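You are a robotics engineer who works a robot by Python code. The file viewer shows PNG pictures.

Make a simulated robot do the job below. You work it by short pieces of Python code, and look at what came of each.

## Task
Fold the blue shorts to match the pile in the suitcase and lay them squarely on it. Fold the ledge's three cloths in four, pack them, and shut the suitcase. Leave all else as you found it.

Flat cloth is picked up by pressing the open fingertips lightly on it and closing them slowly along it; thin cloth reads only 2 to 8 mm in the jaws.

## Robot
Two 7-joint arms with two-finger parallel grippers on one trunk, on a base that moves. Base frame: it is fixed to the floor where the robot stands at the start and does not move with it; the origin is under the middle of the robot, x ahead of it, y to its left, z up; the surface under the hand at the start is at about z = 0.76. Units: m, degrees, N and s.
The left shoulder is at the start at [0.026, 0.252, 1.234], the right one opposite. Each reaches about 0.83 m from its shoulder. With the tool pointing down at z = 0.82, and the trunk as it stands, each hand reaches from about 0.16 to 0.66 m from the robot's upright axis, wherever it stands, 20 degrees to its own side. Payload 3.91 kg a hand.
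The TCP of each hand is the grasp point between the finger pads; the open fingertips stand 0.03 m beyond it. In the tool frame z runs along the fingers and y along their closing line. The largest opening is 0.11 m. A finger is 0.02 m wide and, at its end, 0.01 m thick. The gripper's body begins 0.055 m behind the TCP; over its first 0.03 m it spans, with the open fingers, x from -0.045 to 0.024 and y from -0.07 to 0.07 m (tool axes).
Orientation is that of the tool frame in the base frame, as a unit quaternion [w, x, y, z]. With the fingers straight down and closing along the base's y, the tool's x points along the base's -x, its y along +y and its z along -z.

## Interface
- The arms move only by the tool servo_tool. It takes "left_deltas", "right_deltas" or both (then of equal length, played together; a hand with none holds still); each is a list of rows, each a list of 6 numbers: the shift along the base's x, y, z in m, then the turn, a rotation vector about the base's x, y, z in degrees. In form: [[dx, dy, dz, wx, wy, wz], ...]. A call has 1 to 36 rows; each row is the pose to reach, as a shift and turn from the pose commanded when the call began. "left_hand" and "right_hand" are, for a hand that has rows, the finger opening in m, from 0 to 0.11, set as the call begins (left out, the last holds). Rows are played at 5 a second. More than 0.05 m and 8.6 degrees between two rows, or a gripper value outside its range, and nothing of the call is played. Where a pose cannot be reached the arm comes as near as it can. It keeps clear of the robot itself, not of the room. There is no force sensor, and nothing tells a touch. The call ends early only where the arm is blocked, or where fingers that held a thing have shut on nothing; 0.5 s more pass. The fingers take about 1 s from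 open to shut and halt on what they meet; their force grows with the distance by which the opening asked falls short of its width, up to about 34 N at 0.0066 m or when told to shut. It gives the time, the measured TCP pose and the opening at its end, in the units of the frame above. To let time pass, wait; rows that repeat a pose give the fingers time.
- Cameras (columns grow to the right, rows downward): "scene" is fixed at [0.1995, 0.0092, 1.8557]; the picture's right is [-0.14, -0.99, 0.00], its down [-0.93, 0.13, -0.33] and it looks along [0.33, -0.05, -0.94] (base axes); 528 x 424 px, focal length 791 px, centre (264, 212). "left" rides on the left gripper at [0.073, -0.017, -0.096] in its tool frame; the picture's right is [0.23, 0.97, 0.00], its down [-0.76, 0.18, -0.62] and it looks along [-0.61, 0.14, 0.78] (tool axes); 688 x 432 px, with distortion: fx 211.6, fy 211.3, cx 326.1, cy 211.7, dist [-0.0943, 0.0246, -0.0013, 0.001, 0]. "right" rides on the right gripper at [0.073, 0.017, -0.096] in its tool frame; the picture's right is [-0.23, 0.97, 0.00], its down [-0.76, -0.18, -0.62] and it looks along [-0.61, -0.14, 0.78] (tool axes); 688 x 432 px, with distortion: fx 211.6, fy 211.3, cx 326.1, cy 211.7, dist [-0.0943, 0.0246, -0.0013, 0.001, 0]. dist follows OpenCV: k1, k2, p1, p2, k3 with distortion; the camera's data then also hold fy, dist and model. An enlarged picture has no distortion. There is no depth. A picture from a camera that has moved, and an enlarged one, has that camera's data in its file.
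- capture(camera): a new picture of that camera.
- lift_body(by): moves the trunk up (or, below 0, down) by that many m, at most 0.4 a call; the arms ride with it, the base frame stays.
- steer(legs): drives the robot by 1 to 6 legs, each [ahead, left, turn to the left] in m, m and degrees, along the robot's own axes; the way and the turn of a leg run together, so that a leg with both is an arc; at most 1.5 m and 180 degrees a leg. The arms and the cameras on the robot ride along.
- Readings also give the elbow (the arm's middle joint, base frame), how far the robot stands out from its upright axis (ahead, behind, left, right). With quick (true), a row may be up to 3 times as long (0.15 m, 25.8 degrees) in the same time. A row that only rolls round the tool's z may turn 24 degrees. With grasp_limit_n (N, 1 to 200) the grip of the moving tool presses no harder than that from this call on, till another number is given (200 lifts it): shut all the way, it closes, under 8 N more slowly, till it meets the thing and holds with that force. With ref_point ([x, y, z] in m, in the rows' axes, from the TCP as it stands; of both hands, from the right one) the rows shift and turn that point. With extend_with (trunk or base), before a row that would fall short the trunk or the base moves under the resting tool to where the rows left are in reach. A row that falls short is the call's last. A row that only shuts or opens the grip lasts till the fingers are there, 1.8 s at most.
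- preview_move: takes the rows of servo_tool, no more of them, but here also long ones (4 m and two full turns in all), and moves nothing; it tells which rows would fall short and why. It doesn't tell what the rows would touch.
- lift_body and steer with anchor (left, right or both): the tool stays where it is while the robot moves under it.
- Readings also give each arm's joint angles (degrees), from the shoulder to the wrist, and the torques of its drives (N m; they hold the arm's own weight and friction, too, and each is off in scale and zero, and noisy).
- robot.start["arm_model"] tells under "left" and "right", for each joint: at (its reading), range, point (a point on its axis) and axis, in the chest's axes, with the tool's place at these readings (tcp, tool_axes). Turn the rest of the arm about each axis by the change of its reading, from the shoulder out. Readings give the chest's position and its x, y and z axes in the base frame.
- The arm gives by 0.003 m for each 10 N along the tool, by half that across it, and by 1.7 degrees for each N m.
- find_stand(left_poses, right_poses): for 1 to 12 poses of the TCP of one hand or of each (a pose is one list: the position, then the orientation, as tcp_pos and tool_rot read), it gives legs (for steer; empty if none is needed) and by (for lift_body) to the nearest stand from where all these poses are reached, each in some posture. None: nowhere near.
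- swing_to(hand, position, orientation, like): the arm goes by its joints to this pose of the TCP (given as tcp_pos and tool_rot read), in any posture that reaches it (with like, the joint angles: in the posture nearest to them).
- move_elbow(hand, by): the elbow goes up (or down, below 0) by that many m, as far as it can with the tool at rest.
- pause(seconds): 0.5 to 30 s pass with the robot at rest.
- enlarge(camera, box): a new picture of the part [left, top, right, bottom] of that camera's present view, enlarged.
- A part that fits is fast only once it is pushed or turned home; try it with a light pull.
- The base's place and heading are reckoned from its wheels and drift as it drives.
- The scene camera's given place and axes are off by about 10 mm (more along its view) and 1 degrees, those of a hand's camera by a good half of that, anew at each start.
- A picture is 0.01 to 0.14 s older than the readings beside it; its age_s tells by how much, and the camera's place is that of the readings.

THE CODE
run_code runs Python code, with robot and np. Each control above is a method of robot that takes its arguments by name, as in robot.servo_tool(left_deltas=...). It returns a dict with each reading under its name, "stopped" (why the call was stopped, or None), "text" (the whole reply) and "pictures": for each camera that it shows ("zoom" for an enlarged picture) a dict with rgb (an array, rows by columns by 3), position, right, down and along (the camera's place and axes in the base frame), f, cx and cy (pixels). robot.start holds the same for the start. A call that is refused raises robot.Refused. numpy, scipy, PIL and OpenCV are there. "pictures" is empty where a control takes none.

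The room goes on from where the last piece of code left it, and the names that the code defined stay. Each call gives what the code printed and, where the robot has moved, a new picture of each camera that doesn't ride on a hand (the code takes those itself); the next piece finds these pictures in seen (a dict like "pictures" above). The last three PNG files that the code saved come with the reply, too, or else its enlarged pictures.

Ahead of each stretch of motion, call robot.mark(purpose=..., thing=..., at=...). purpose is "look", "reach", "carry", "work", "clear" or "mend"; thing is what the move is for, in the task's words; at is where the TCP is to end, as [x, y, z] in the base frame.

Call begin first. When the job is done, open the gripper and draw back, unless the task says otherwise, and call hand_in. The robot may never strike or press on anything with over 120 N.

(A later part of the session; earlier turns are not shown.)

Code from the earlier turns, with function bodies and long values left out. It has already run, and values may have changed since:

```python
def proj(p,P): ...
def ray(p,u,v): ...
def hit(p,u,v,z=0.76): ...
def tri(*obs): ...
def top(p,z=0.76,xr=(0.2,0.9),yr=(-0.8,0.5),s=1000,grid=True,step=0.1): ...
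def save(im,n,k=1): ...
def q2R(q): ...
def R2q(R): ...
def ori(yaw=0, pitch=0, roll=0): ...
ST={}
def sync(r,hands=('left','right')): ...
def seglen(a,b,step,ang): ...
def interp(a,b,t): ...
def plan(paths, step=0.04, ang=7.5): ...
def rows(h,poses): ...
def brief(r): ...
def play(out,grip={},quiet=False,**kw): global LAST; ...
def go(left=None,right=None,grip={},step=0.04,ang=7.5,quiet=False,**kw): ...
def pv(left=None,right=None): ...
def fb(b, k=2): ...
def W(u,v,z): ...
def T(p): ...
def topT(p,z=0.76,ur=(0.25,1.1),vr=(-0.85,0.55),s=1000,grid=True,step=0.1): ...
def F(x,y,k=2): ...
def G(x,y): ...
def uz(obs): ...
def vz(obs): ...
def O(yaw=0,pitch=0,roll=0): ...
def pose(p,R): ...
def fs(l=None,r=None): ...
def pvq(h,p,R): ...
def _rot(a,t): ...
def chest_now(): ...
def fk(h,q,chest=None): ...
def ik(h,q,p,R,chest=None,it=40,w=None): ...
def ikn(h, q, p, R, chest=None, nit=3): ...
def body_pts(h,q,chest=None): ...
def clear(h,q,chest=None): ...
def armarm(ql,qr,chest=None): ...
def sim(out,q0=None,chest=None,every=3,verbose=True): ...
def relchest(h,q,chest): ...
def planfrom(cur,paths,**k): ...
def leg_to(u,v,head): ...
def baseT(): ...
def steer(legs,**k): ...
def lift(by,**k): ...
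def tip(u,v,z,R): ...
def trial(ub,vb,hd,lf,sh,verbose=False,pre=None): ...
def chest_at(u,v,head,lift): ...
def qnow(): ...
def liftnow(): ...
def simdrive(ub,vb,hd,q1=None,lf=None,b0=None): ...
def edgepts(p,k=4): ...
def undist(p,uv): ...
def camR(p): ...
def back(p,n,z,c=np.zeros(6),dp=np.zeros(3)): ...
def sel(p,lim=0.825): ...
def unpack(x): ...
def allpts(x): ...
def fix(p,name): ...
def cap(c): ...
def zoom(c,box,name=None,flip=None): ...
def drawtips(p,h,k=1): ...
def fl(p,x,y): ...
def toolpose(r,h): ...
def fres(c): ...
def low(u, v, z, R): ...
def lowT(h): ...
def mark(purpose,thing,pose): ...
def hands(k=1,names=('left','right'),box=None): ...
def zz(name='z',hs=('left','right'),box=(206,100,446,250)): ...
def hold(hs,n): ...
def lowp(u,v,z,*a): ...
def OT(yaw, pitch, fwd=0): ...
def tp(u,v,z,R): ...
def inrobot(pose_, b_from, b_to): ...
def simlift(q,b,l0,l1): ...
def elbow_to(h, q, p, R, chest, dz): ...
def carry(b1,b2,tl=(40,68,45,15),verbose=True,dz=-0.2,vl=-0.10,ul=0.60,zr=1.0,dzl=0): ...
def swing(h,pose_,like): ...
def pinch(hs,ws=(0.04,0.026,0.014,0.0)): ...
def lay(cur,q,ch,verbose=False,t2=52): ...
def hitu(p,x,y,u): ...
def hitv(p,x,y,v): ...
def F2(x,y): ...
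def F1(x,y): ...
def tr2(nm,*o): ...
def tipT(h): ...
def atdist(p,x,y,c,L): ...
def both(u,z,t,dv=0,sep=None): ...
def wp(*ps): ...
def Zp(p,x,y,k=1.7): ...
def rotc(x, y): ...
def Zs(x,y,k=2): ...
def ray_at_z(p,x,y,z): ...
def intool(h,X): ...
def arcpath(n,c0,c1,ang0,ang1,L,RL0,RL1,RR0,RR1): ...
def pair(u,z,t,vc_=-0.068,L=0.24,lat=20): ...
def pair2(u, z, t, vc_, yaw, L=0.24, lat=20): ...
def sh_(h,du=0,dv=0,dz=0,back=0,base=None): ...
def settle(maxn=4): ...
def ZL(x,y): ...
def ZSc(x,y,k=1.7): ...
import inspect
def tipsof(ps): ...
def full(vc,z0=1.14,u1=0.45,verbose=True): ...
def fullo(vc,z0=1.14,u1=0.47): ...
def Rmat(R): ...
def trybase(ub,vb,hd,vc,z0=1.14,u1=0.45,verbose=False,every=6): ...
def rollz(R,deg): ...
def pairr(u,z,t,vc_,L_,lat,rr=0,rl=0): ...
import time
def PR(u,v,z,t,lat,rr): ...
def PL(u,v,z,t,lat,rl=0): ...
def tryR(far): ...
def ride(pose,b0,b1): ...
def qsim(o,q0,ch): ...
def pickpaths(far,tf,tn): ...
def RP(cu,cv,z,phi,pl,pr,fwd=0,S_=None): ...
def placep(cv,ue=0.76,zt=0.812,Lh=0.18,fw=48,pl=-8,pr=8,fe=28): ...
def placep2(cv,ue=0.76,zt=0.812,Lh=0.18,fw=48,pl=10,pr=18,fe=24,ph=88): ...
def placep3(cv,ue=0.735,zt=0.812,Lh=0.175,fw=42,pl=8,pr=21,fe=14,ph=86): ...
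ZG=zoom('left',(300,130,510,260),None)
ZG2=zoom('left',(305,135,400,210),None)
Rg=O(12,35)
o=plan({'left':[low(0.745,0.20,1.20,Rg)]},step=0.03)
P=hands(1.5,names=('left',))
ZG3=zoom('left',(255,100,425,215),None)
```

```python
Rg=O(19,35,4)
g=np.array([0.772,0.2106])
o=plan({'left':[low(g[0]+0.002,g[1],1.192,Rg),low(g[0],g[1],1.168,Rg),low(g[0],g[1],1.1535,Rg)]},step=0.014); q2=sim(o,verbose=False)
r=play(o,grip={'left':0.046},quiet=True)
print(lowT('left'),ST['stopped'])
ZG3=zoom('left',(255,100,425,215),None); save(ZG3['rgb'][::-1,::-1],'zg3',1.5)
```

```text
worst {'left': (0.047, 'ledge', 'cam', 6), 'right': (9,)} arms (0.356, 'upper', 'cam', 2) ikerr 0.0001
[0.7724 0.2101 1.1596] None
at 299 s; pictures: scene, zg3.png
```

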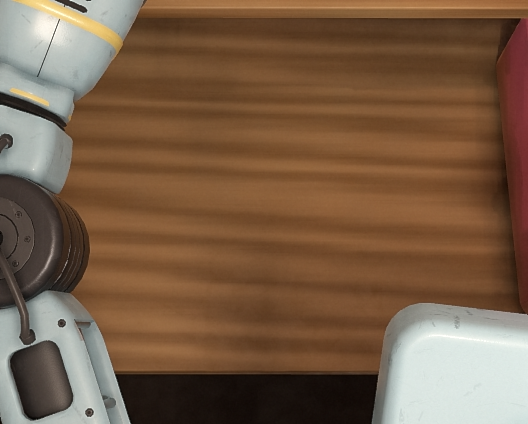

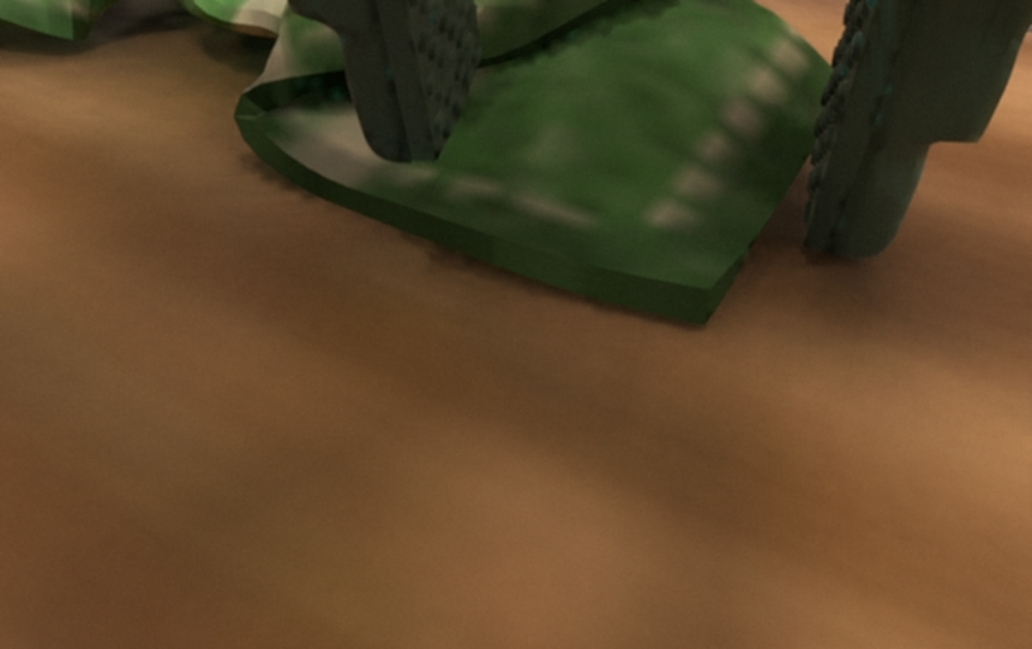

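```python
r=go(left=[low(g[0]-0.002,g[1],1.1555,Rg)],quiet=True)
r=pinch(('left',),(0.034,0.022,0.0))
r=go(left=[sh_('left',du=-0.012,dv=-0.01,dz=0.035)],step=0.015,quiet=True)
print(ST['left_grip_width'])
ZG3=zoom('left',(240,80,440,215),None); save(ZG3['rgb'][::-1,::-1],'zg3',1.5)
```

```text
299.8 [0.0332] None
300.7 [0.0214] None
305.9 [0.0084] None
[array([0.7698, 0.2114, 1.1611])]
0.0077
at 307 s; pictures: scene, zg3.png
```

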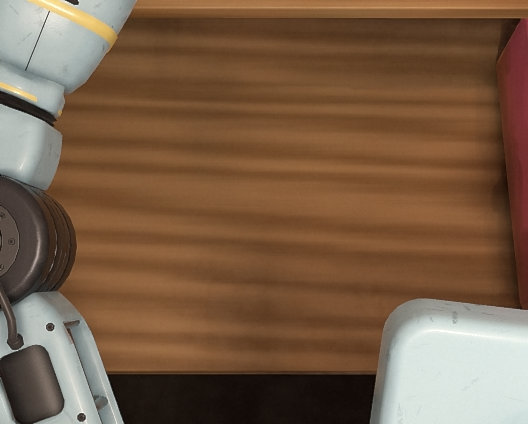

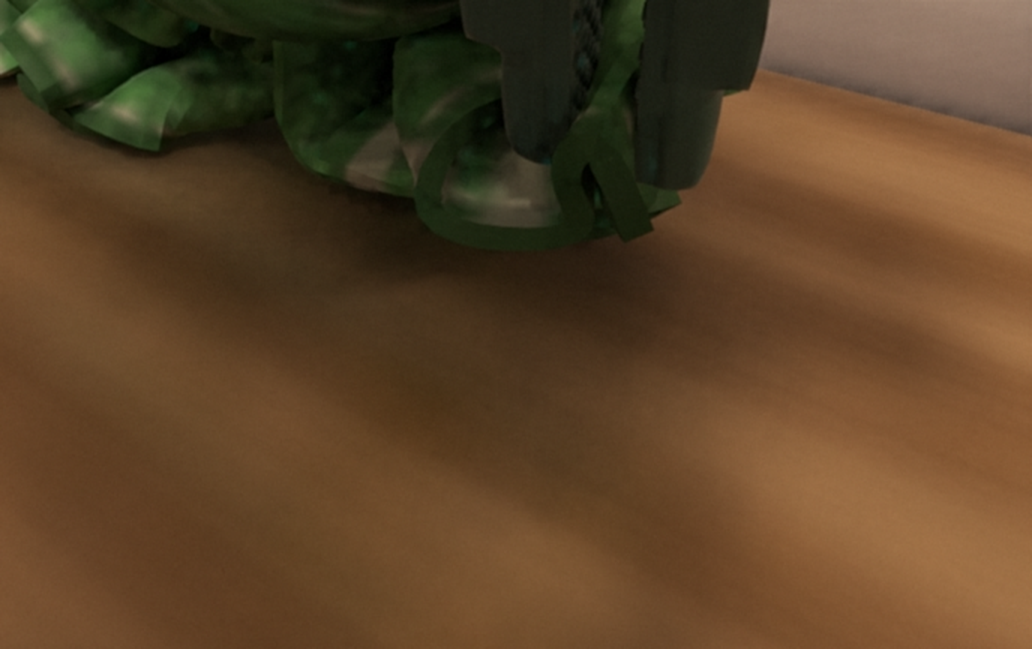

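```python
pl_=[tp(0.72,0.17,1.28,O(10,42)),tp(0.63,0.11,1.39,O(-20,55)),tp(0.53,0.06,1.42,O(-55,60)),tp(0.46,0.02,1.39,O(-80,58))]
pr_=[tp(0.44,-0.27,1.05,O(-70,-25)),tp(0.44,-0.24,1.06,O(-80,-45)),tp(0.44,-0.21,1.07,O(-90,-65)),tp(0.45,-0.17,1.08,O(-90,-80))]
o=plan({'left':pl_,'right':pr_},step=0.03); q2=sim(o,every=2)
```

```text
0 | l tcp[0.74 0.19 1.24] el[0.35 0.25 1.31] j[121  39 -91  56  69 -79  42] e=0.000 (0.107, 'ledge', 'cam') | r tcp[ 0.44 -0.29  1.08] el[ 0.28 -0.57  1.18] j[ 92  26 -68  94  95 -98 122] e=0.000 (0.115, 'wallR', 'elbow') 0.372
 2 | l tcp[0.71 0.17 1.28] el[0.33 0.27 1.32] j[124  44 -89  67  70 -80  42] e=0.000 (0.101, 'wallL2', 'elbow') | r tcp[ 0.44 -0.28  1.08] el[ 0.27 -0.57  1.17] j[ 90  27 -66  94  97 -95 125] e=0.000 (0.109, 'wallR', 'elbow') 0.372
 4 | l tcp[0.68 0.16 1.32] el[0.31 0.3  1.33] j[127  50 -86  77  72 -79  39] e=0.000 (0.091, 'wallL2', 'elbow') | r tcp[ 0.44 -0.28  1.08] el[ 0.27 -0.58  1.16] j[ 87  29 -64  94  99 -91 128] e=0.000 (0.102, 'wallR', 'elbow') 0.372
 6 | l tcp[0.64 0.14 1.37] el[0.29 0.32 1.33] j[130  55 -82  86  77 -77  32] e=0.000 (0.09, 'wallL2', 'elbow') | r tcp[ 0.44 -0.27  1.08] el[ 0.26 -0.59  1.14] j[ 83  30 -61  95 102 -86 129] e=0.000 (0.096, 'wallR', 'elbow') 0.372
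 8 | l tcp[0.61 0.12 1.41] el[0.27 0.33 1.33] j[132  58 -78  90  85 -75  23] e=0.000 (0.094, 'wallL', 'elbow') | r tcp[ 0.44 -0.26  1.08] el[ 0.25 -0.59  1.12] j[ 79  31 -58  96 104 -80 131] e=0.000 (0.091, 'wallR', 'elbow') 0.372
10 | l tcp[0.57 0.1  1.42] el[0.26 0.35 1.32] j[131  61 -73  93  96 -73  12] e=0.000 (0.08, 'wallL', 'elbow') | r tcp[ 0.44 -0.25  1.08] el[ 0.23 -0.6   1.1 ] j[ 74  32 -55  98 106 -73 131] e=0.000 (0.086, 'wallR', 'elbow') 0.372
12 | l tcp[0.53 0.09 1.43] el[0.25 0.36 1.32] j[129  63 -69  94 109 -73   0] e=0.000 (0.072, 'wallL', 'elbow') | r tcp[ 0.44 -0.24  1.08] el[ 0.22 -0.6   1.08] j[ 69  33 -52 100 107 -66 132] e=0.000 (0.083, 'wallR', 'elbow') 0.372
14 | l tcp[0.5  0.07 1.43] el[0.25 0.36 1.31] j[126  64 -66  95 120 -74 -10] e=0.000 (0.07, 'wallL', 'elbow') | r tcp[ 0.44 -0.23  1.08] el[ 0.21 -0.59  1.06] j[ 65  31 -50 101 109 -61 129] e=0.000 (0.091, 'wallR', 'elbow') 0.372
16 | l tcp[0.47 0.05 1.41] el[0.26 0.36 1.3 ] j[123  64 -64  96 129 -77 -19] e=0.000 (0.07, 'wallL', 'elbow') | r tcp[ 0.45 -0.21  1.08] el[ 0.21 -0.57  1.04] j[ 61  28 -48  98 112 -58 124] e=0.000 (0.11, 'wallR', 'elbow') 0.372
17 | l tcp[0.46 0.05 1.41] el[0.26 0.36 1.3 ] j[122  64 -63  97 133 -78 -23] e=0.000 (0.072, 'wallL', 'elbow') | r tcp[ 0.45 -0.2   1.09] el[ 0.21 -0.56  1.03] j[ 60  26 -47  97 114 -57 122] e=0.000 (0.12, 'wallR', 'elbow') 0.372
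worst {'left': (0.069, 'wallL', 'elbow', 15), 'right': (0.083, 'wallR', 'elbow', 12)} arms (0.372, 'upper', 'upper', 0) ikerr 0.0001
at 307 s; pictures: none, as the robot has not moved
```

```python
pr_=[tp(0.44,-0.28,1.05,O(-70,-25)),tp(0.44,-0.26,1.06,O(-80,-45)),tp(0.44,-0.24,1.07,O(-90,-65)),tp(0.45,-0.21,1.08,O(-90,-80))]
o=plan({'left':pl_,'right':pr_},step=0.025); q2=sim(o,verbose=False)
mark('carry','green towel',pl_[-1])
r=play(o,quiet=True)
print(ST['stopped'],ST['left_grip_width'])
time.sleep(2)
P=hands(1.3)
```

```text
worst {'left': (0.069, 'wallL', 'elbow', 16), 'right': (0.067, 'wallR', 'elbow', 14)} arms (0.372, 'upper', 'upper', 0) ikerr 0.0001
None 0.0062
at 314 s; pictures: scene, hands.png
```

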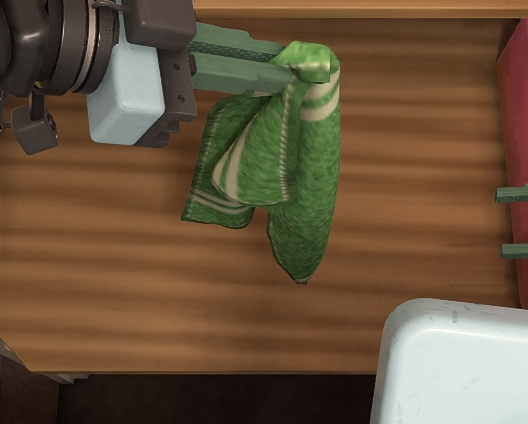

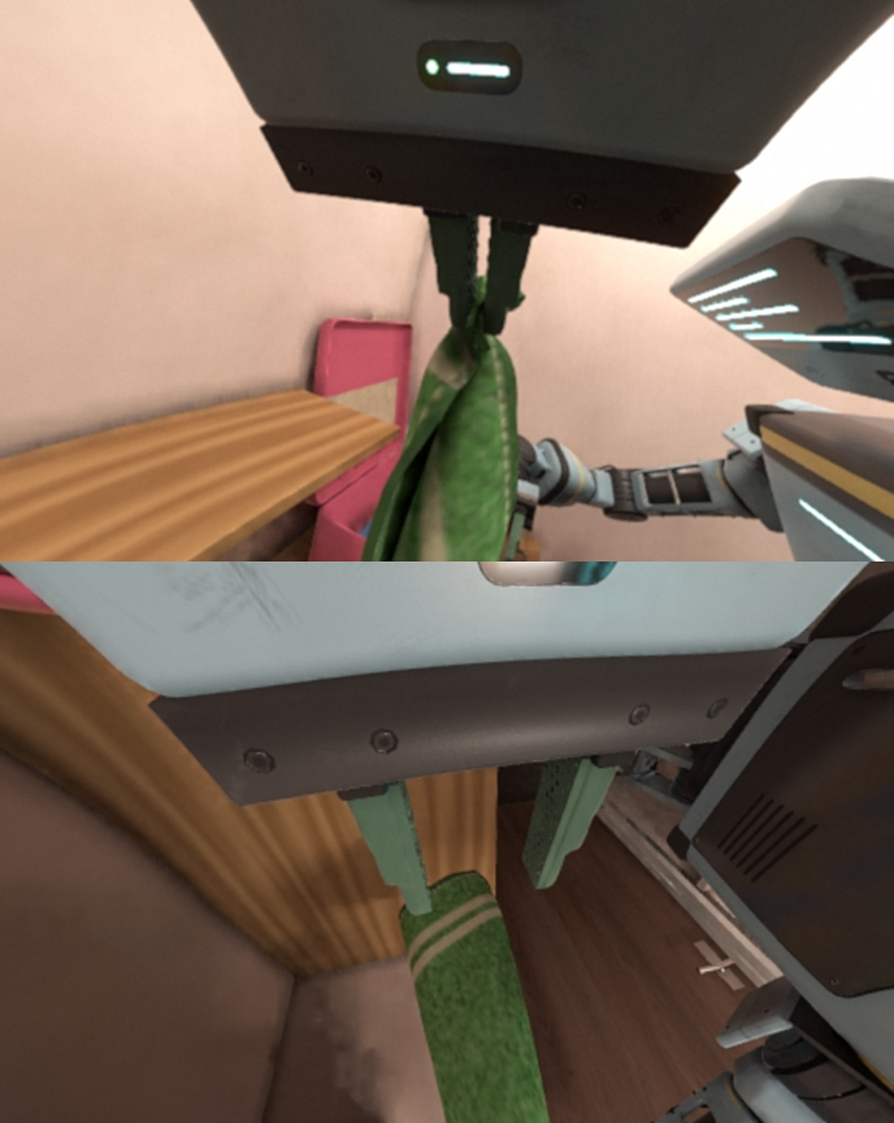

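```python
ZS=zoom('scene',(150,20,400,300),None); save(ZS['rgb'],'zs',2)
ZL_=zoom('left',(220,0,440,230),None); save(ZL_['rgb'][::-1,::-1],'zl',1.5)
ZR_=zoom('right',(220,0,440,230),None); save(ZR_['rgb'][::-1,::-1],'zr',1.5)
print(tipT('left'),tipT('right'))
```

```text
[0.4603 0.02   1.3903] [ 0.4505 -0.2104  1.08  ]
at 319 s; pictures: zs.png, zl.png, zr.png
```

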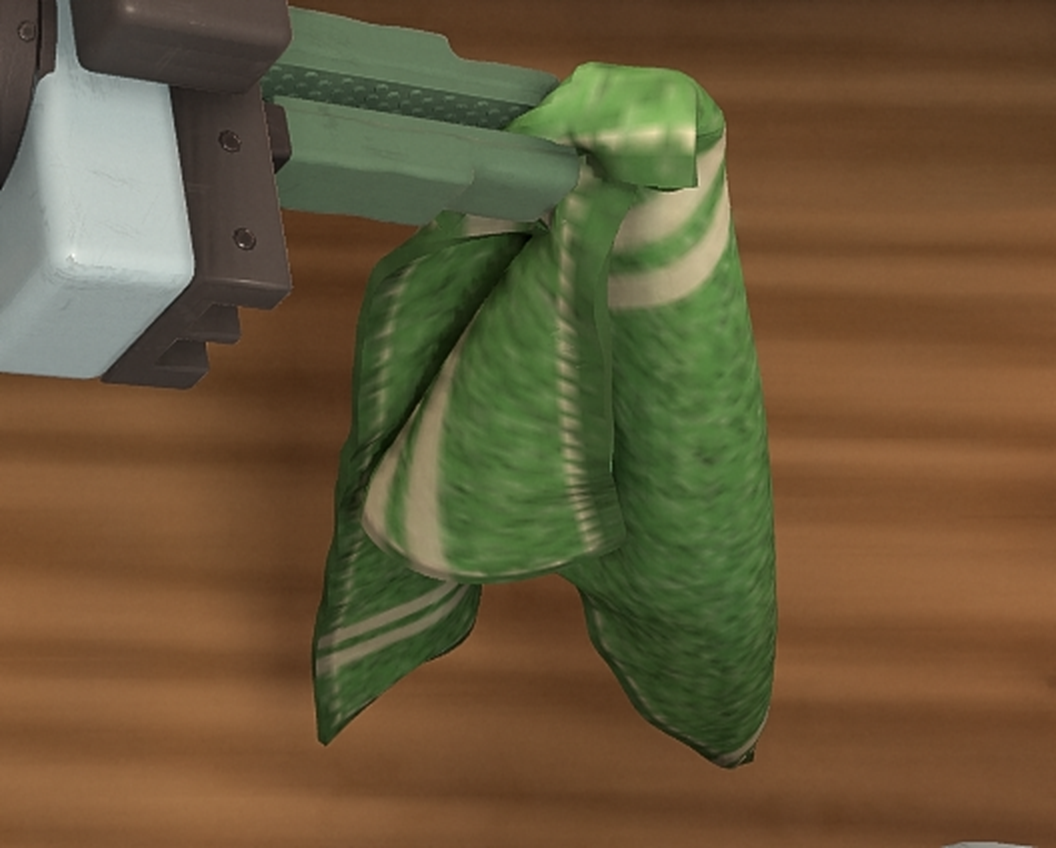

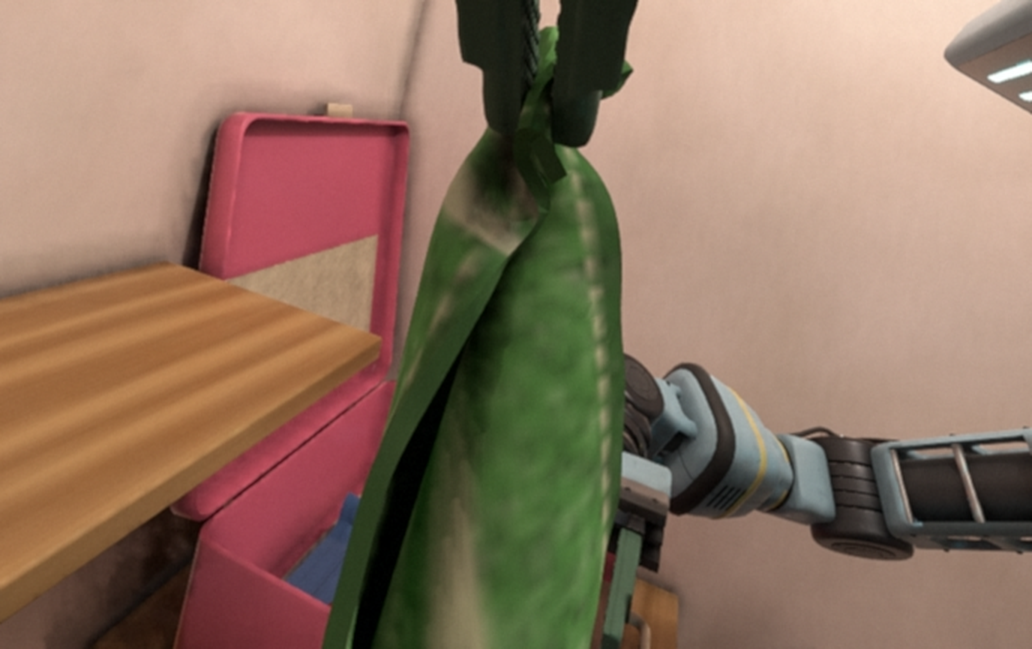

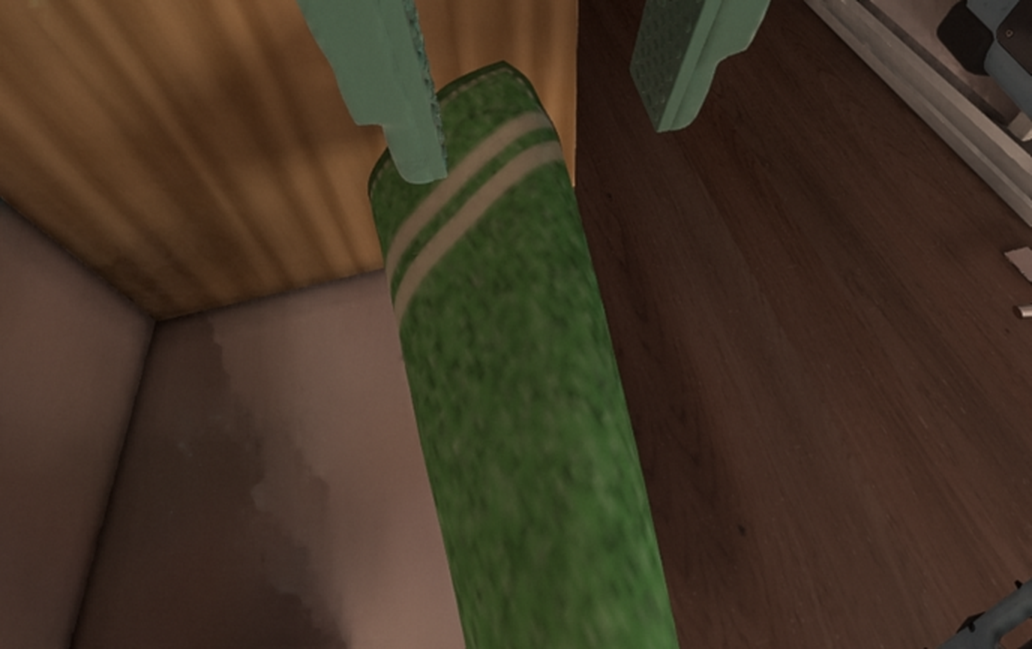

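```python
for px in ((622,545),(460,580),(365,510),(730,765),(325,742),(775,600)):
    print(px,[np.round(T(hit(ZS,*Zs(*px,2),z)),3) for z in (1.12,1.08,0.9,0.85)])
Rr=O(-108,-85)
pr_=[tp(0.425,-0.075,1.07,Rr)]
mark('reach','green towel, second corner',tp(0.475,0.035,1.09,Rr))
o=plan({'right':pr_},step=0.035); q2=sim(o,every=2)
```

```text
(622, 545) [array([ 0.463, -0.01 ,  1.12 ]), array([ 0.477, -0.013,  1.08 ]), array([ 0.541, -0.024,  0.9  ]), array([ 0.558, -0.027,  0.85 ])]
(460, 580) [array([0.451, 0.043, 1.12 ]), array([0.464, 0.043, 1.08 ]), array([0.525, 0.045, 0.9  ]), array([0.542, 0.045, 0.85 ])]
(365, 510) [array([0.475, 0.074, 1.12 ]), array([0.49 , 0.076, 1.08 ]), array([0.556, 0.085, 0.9  ]), array([0.575, 0.088, 0.85 ])]
(730, 765) [array([ 0.389, -0.043,  1.12 ]), array([ 0.399, -0.048,  1.08 ]), array([ 0.445, -0.067,  0.9  ]), array([ 0.457, -0.072,  0.85 ])]
(325, 742) [array([0.396, 0.085, 1.12 ]), array([0.407, 0.088, 1.08 ]), array([0.454, 0.1  , 0.9  ]), array([0.467, 0.103, 0.85 ])]
(775, 600) [array([ 0.444, -0.06 ,  1.12 ]), array([ 0.457, -0.065,  1.08 ]), array([ 0.516, -0.088,  0.9  ]), array([ 0.533, -0.095,  0.85 ])]
 0 | r tcp[ 0.44 -0.21  1.08] el[ 0.19 -0.58  1.03] j[ 58  30 -47 101 114 -52 122] e=0.000 (0.103, 'wallR', 'elbow') 0.372
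 2 | r tcp[ 0.43 -0.16  1.08] el[ 0.19 -0.56  1.02] j[ 56  27 -54 108 100 -37 135] e=0.000 (0.117, 'wallR', 'elbow') 0.372
 4 | r tcp[ 0.42 -0.1   1.07] el[ 0.2  -0.53  1.  ] j[ 56  22 -60 112  72 -26 159] e=0.000 (0.132, 'caseF', 'fore') 0.326
worst {'left': (9,), 'right': (0.103, 'wallR', 'elbow', 0)} arms (0.326, 'upper', 'body', 4) ikerr 0.0001
at 319 s; pictures: none, as the robot has not moved
```

```python
Rr=O(-93,-80)
o=plan({'right':[tp(0.405,-0.085,1.065,Rr)]},step=0.035); q2=sim(o,every=2)
r=play(o,quiet=True)
P=hands(1.3,names=('right',))
ZS=zoom('scene',(150,60,400,300),None); save(ZS['rgb'],'zs',2)
ZR_=zoom('right',(240,0,480,200),None); save(ZR_['rgb'][::-1,::-1],'zr',1.5)
```

```text
0 | r tcp[ 0.44 -0.21  1.08] el[ 0.2  -0.57  1.03] j[ 59  29 -48 100 115 -55 122] e=0.000 (0.106, 'wallR', 'elbow') 0.372
 2 | r tcp[ 0.42 -0.15  1.07] el[ 0.21 -0.55  1.02] j[ 59  25 -54 105 105 -46 130] e=0.000 (0.129, 'wallR', 'elbow') 0.372
 3 | r tcp[ 0.4  -0.11  1.07] el[ 0.21 -0.54  1.02] j[ 59  22 -58 106  99 -41 135] e=0.000 (0.131, 'caseF', 'fore') 0.346
worst {'left': (9,), 'right': (0.106, 'wallR', 'elbow', 0)} arms (0.346, 'upper', 'body', 3) ikerr 0.0
at 326 s; pictures: scene, hands.png, zs.png, zr.png
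```

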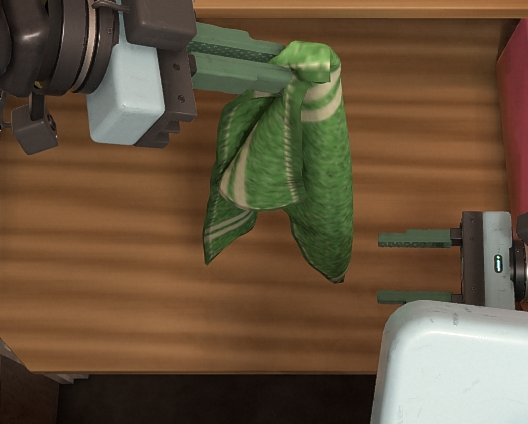

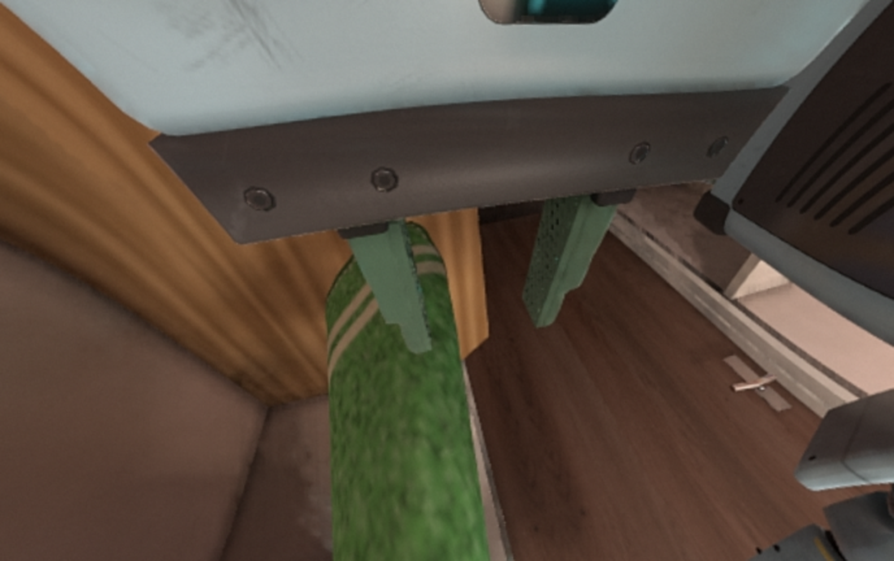

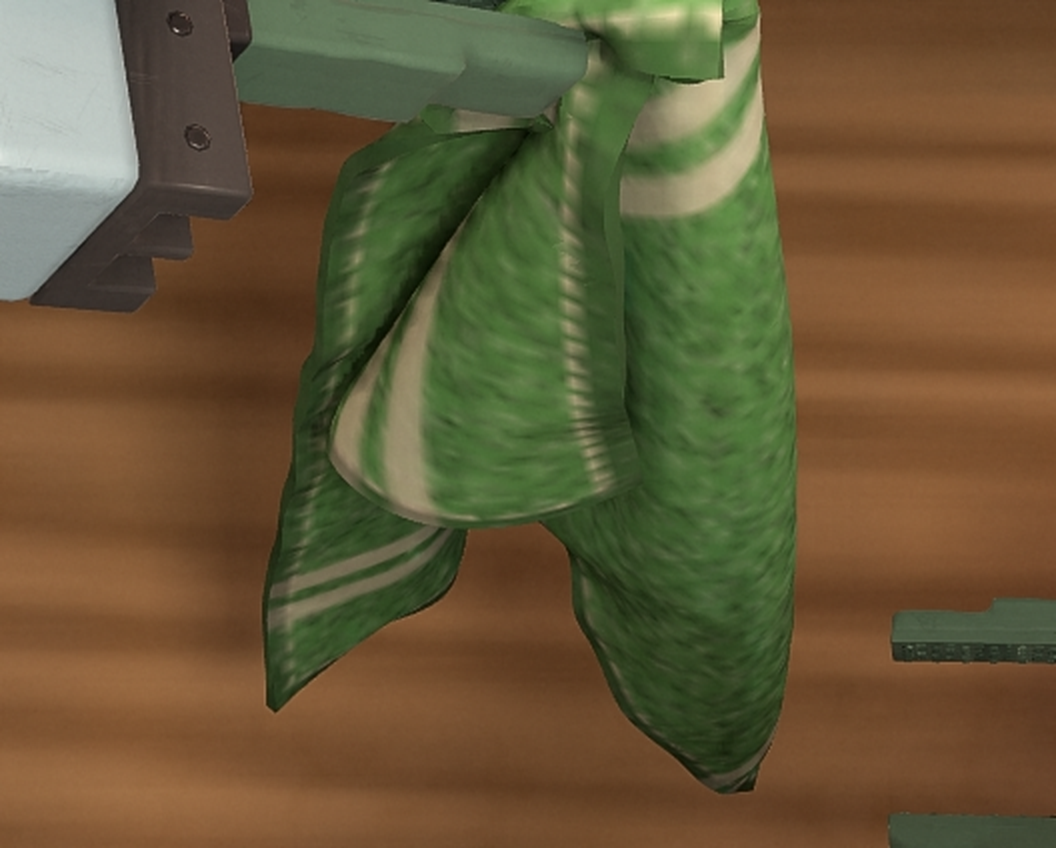

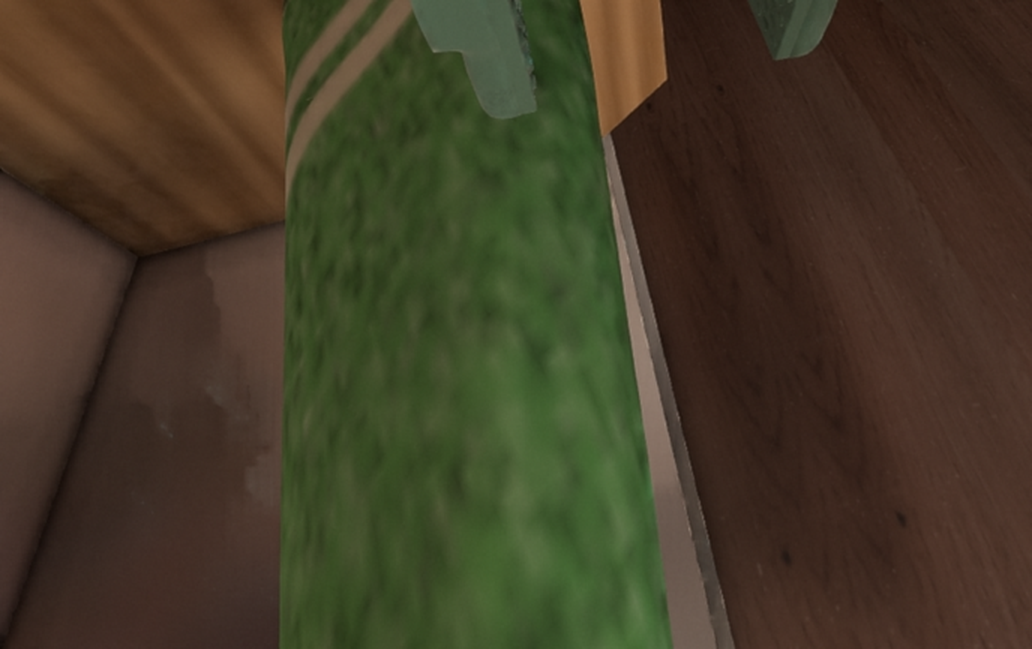

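```python
ZS=zoom('scene',(150,60,400,300),None); save(ZS['rgb'],'zs',2)
ZR_=zoom('right',(300,170,460,280),None); save(ZR_['rgb'][::-1,::-1],'zr',1.5)
P=hands(1.3,names=('left',))
```

```text
at 326 s; pictures: zs.png, zr.png, hands.png
```

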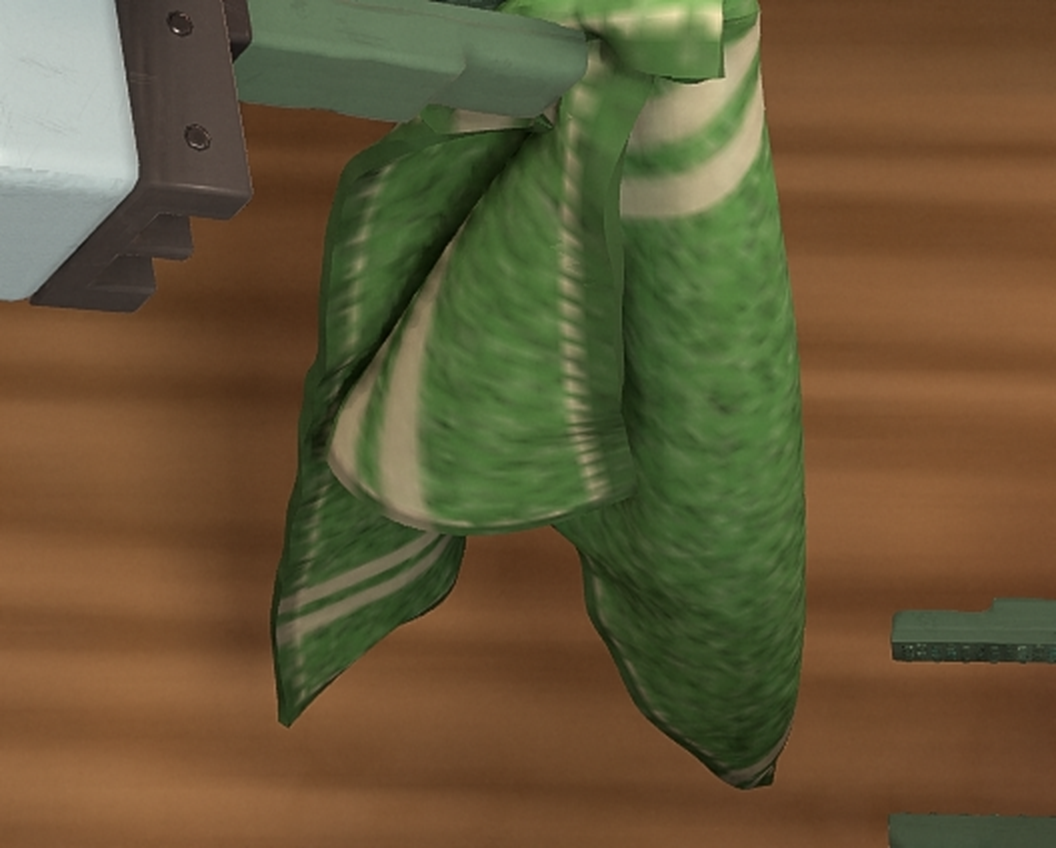

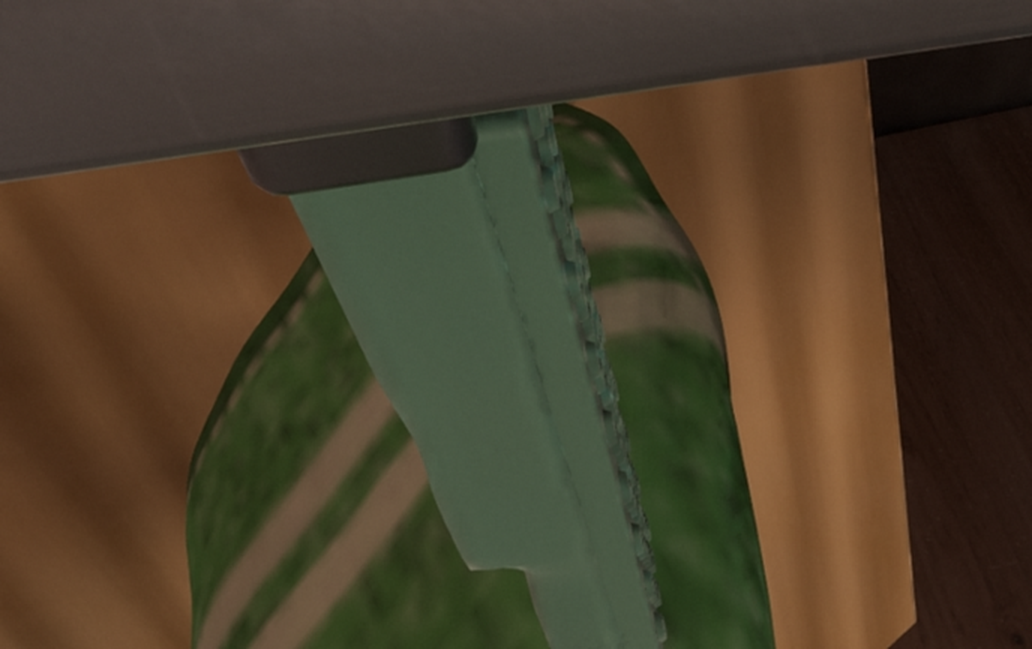

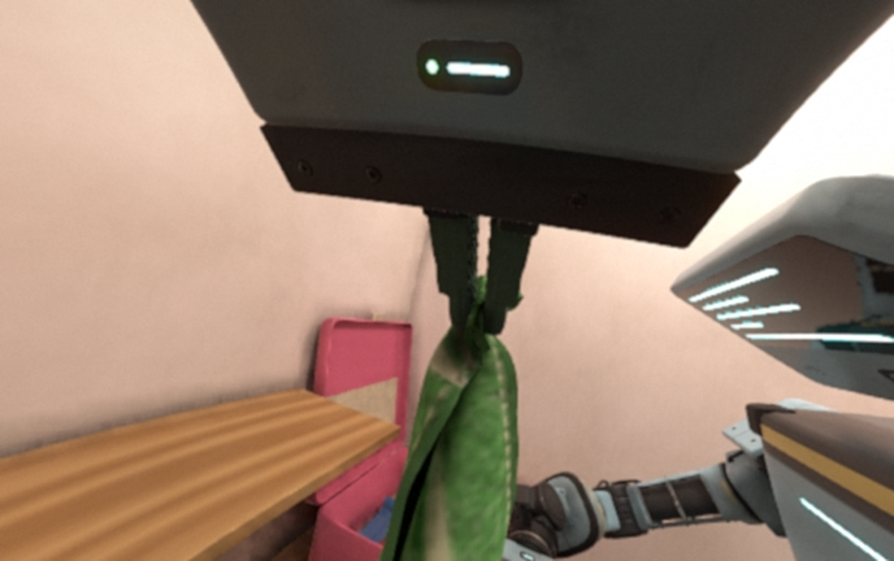

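```python
D=tr2('D',(ZS,*Zs(771,785,2)),(ZR_,*Zp(ZR_,565,103,1.5)))
D2=tr2('stripe',(ZS,*Zs(742,775,2)),(ZR_,*Zp(ZR_,690,255,1.5)))
ap_=tipT('left'); print(ap_)
for z in (0.96,0.94,0.92,0.90,0.88):
    X=T(hit(ZS,*Zs(287,726,2),z)); print('C2',np.round(X,3),round(np.linalg.norm(X-ap_),3))
for z in (1.14,1.12,1.10,1.08):
    X=T(hit(ZS,*Zs(634,493,2),z)); 
    s1=T(hit(ZS,*Zs(432,528,2),z-0.01))
    print('C1',np.round(X,3),round(np.linalg.norm(X-ap_),3),'to stripe',round(np.linalg.norm(X-s1),3))
```

```text
D [ 0.4339 -0.0681  0.9046] 0.0025
stripe [ 0.4202 -0.0545  0.9543] 0.0027
[0.4611 0.0198 1.3898]
C2 [0.438 0.097 0.96 ] 0.437
C2 [0.443 0.099 0.94 ] 0.457
C2 [0.448 0.1   0.92 ] 0.477
C2 [0.453 0.101 0.9  ] 0.497
C2 [0.459 0.103 0.88 ] 0.517
C1 [ 0.456 -0.008  1.14 ] 0.251 to stripe 0.057
C1 [ 0.463 -0.009  1.12 ] 0.271 to stripe 0.058
C1 [ 0.471 -0.01   1.1  ] 0.292 to stripe 0.06
C1 [ 0.478 -0.012  1.08 ] 0.312 to stripe 0.061
at 326 s; pictures: none, as the robot has not moved
```

```python
pl_=[tp(0.49,0.05,1.39,O(-40,56)),tp(0.52,0.08,1.39,O(0,54)),tp(0.52,0.10,1.39,O(35,52))]
Rr=O(-97,-84)
pr_=[tp(0.41,-0.09,1.04,O(-94,-81)),tp(0.425,-0.08,1.01,O(-96,-83)),tp(0.44,-0.055,0.985,Rr)]
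o=plan({'left':pl_,'right':pr_},step=0.03,ang=6); q2=sim(o,every=3)
```

```text
0 | l tcp[0.46 0.05 1.41] el[0.25 0.36 1.3 ] j[123  65 -64 100 129 -76 -17] e=0.000 (0.066, 'wallL', 'elbow') | r tcp[ 0.4  -0.12  1.07] el[ 0.21 -0.54  1.02] j[ 59  22 -58 106 100 -41 134] e=0.000 (0.13, 'caseF', 'fore') 0.348
 3 | l tcp[0.46 0.06 1.41] el[0.24 0.37 1.31] j[128  68 -67 107 116 -72   1] e=0.000 (0.057, 'wallL', 'elbow') | r tcp[ 0.41 -0.12  1.06] el[ 0.21 -0.54  1.01] j[ 57  22 -58 105 101 -41 131] e=0.000 (0.12, 'caseF', 'fore') 0.354
 6 | l tcp[0.47 0.07 1.41] el[0.23 0.37 1.32] j[133  68 -70 112 101 -75  21] e=0.000 (0.057, 'wallL', 'elbow') | r tcp[ 0.41 -0.12  1.04] el[ 0.2  -0.54  1.01] j[ 56  22 -58 104 102 -40 128] e=0.000 (0.11, 'caseF', 'fore') 0.361
 9 | l tcp[0.48 0.07 1.41] el[0.24 0.36 1.33] j[137  64 -73 115  89 -82  40] e=0.000 (0.068, 'wallL', 'elbow') | r tcp[ 0.41 -0.12  1.03] el[ 0.2  -0.53  1.  ] j[ 54  21 -57 101 102 -40 125] e=0.000 (0.096, 'caseF', 'fore') 0.367
12 | l tcp[0.49 0.08 1.41] el[0.25 0.34 1.35] j[140  59 -77 115  79 -92  56] e=0.000 (0.088, 'wallL', 'elbow') | r tcp[ 0.42 -0.11  1.02] el[ 0.19 -0.52  0.99] j[ 52  20 -57  99 103 -39 122] e=0.000 (0.081, 'caseF', 'fore') 0.364
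15 | l tcp[0.5  0.08 1.41] el[0.27 0.31 1.38] j[ 143   52  -83  112   74 -103   71] e=0.000 (0.111, 'wallL2', 'elbow') | r tcp[ 0.43 -0.1   1.01] el[ 0.19 -0.51  0.99] j[ 51  17 -57  95 104 -39 119] e=0.000 (0.068, 'caseF', 'fore') 0.348
18 | l tcp[0.5  0.09 1.41] el[0.26 0.28 1.43] j[ 154   45  -99  107   77 -108   85] e=0.000 (0.137, 'wallL2', 'elbow') | r tcp[ 0.43 -0.09  0.99] el[ 0.19 -0.49  0.98] j[ 50  15 -57  92 104 -39 115] e=0.000 (0.055, 'caseF', 'fore') 0.337
19 | l tcp[0.5  0.09 1.41] el[0.25 0.27 1.44] j[ 158   42 -106  104   80 -108   90] e=0.000 (0.151, 'wallL2', 'elbow') | r tcp[ 0.44 -0.08  0.99] el[ 0.19 -0.49  0.98] j[ 50  14 -57  90 105 -39 114] e=0.000 (0.051, 'caseF', 'fore') 0.334
worst {'left': (0.056, 'wallL', 'elbow', 4), 'right': (0.051, 'caseF', 'fore', 19)} arms (0.334, 'cam', 'cam', 19) ikerr 0.0001
at 326 s; pictures: none, as the robot has not moved
```

```python
pl_=[tp(0.49,0.05,1.39,O(-40,58)),tp(0.52,0.08,1.39,O(0,58)),tp(0.53,0.10,1.39,O(35,60))]
o=plan({'left':pl_,'right':pr_},step=0.03,ang=6); q2=sim(o,verbose=False)
r=play(o,quiet=True)
print(ST['stopped'],ST['left_grip_width'],qnow())
time.sleep(2.5)
P=hands(1.3)
```

```text
worst {'left': (0.052, 'wallL', 'elbow', 5), 'right': (0.051, 'caseF', 'fore', 19)} arms (0.315, 'cam', 'cam', 19) ikerr 0.0001
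None 0.0047 {'left': array([ 149.5,   42.7,  -98.1,  108.7,   66.8, -113.3,   90. ]), 'right': array([ 50.2,  13.4, -56.2,  89.8, 104.6, -39.4, 113.7])}
at 334 s; pictures: scene, hands.png
```

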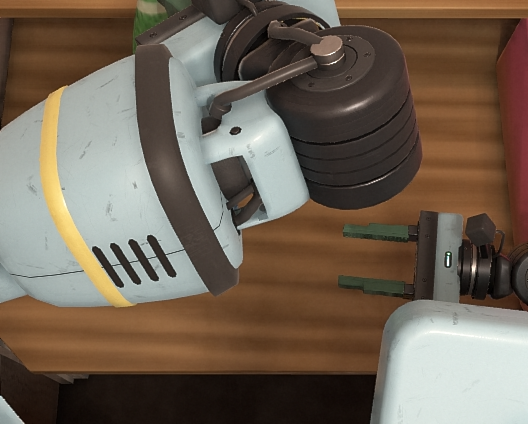

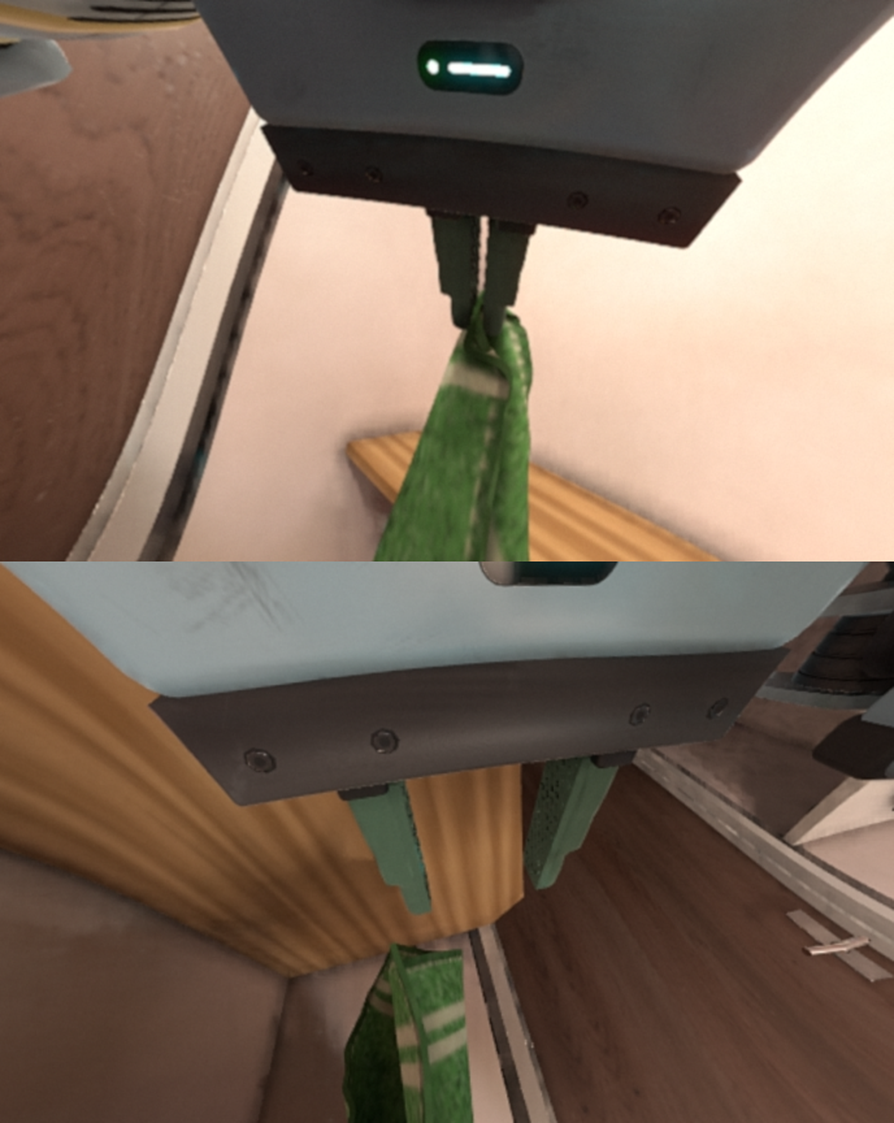

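```python
ZL_=zoom('left',(270,120,370,230),None); save(ZL_['rgb'][::-1,::-1],'zl',1.5)
ZR_=zoom('right',(290,0,450,160),None); save(ZR_['rgb'][::-1,::-1],'zr',1.5)
```

```text
at 338 s; pictures: zl.png, zr.png
```

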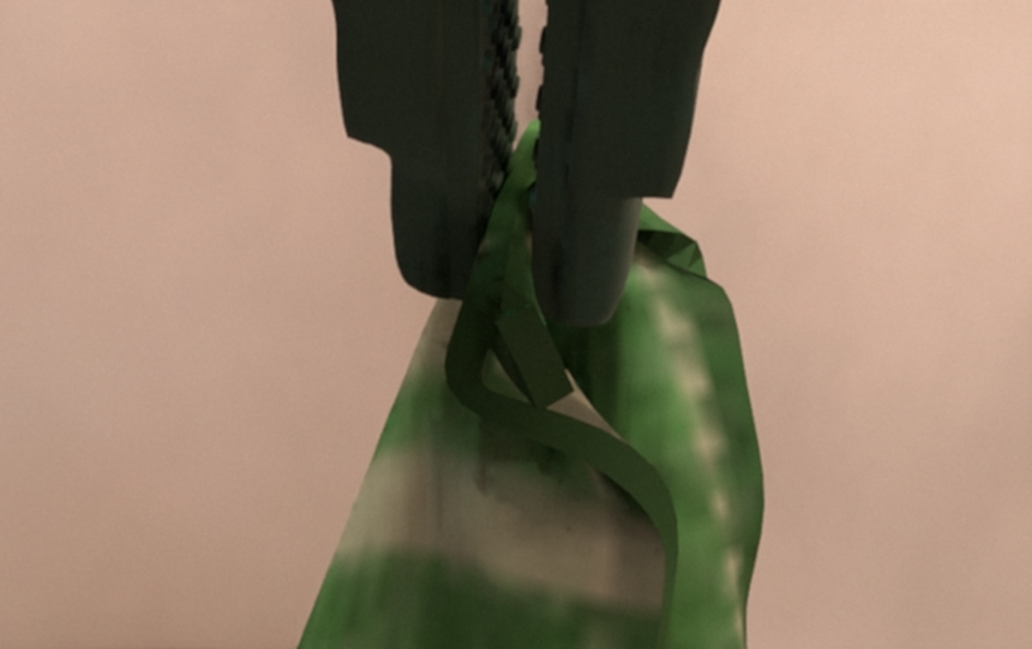

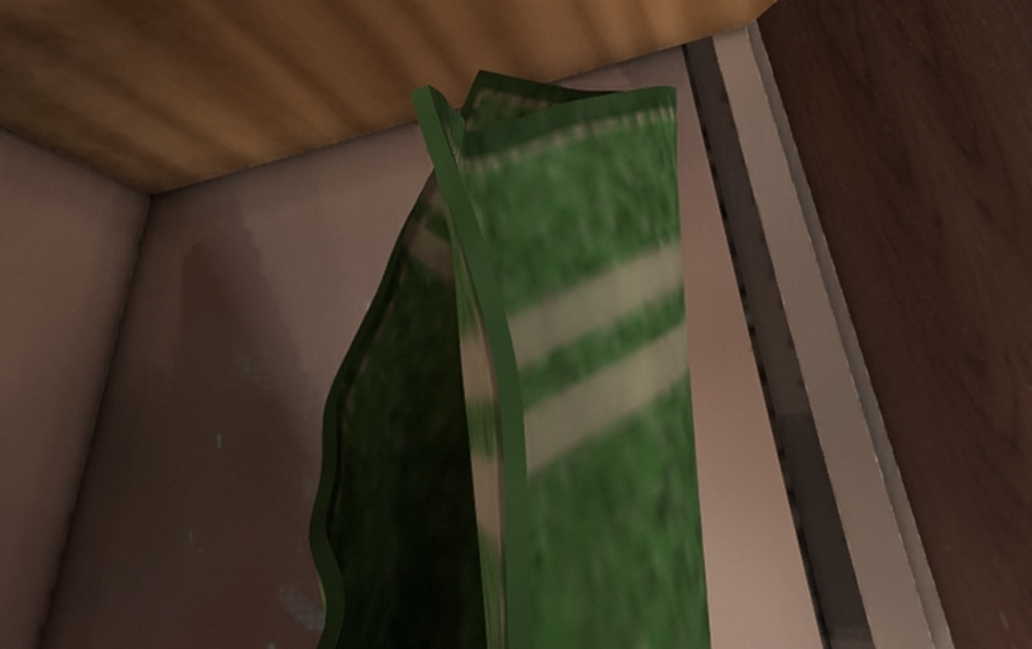

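```python
print(tipT('left'),tipT('right'),ST['left_grip_width'])
ZR1=zoom('right',(290,0,450,160),None); save(ZR1['rgb'][::-1,::-1],'zr',1.5)
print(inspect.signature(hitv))
def ray(p,x,y):
    a=T(hit(p,x,y,0.9)); o=T(np.array(p['position'])); d=a-o; d/=np.linalg.norm(d)
    if (a[2]-o[2])*d[2]<0: d=-d
    return o,d
for nm,px in (('C2',(425,88)),('D',(481,70)),('pleat',(676,88))):
    o_,d_=ray(ZR1,*Zp(ZR1,*px,1.5))
    print(nm,o_,[ (np.round(o_+d_*(v-o_[1])/d_[1],3), round(float(np.linalg.norm(o_+d_*(v-o_[1])/d_[1]-tipT('left'))),3)) for v in (0.02,0.045,0.07,0.15)])
```

```text
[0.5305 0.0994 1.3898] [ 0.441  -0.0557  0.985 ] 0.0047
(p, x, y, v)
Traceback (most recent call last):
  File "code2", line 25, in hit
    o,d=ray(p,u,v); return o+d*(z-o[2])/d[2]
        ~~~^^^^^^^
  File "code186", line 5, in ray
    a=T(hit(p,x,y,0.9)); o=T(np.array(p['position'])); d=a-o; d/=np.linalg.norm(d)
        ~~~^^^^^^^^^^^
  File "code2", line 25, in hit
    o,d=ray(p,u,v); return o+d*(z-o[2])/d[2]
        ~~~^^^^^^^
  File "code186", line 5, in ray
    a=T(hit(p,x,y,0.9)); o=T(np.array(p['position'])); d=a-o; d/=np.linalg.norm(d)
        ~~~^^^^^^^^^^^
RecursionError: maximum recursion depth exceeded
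at 339 s; pictures: zr.png
```

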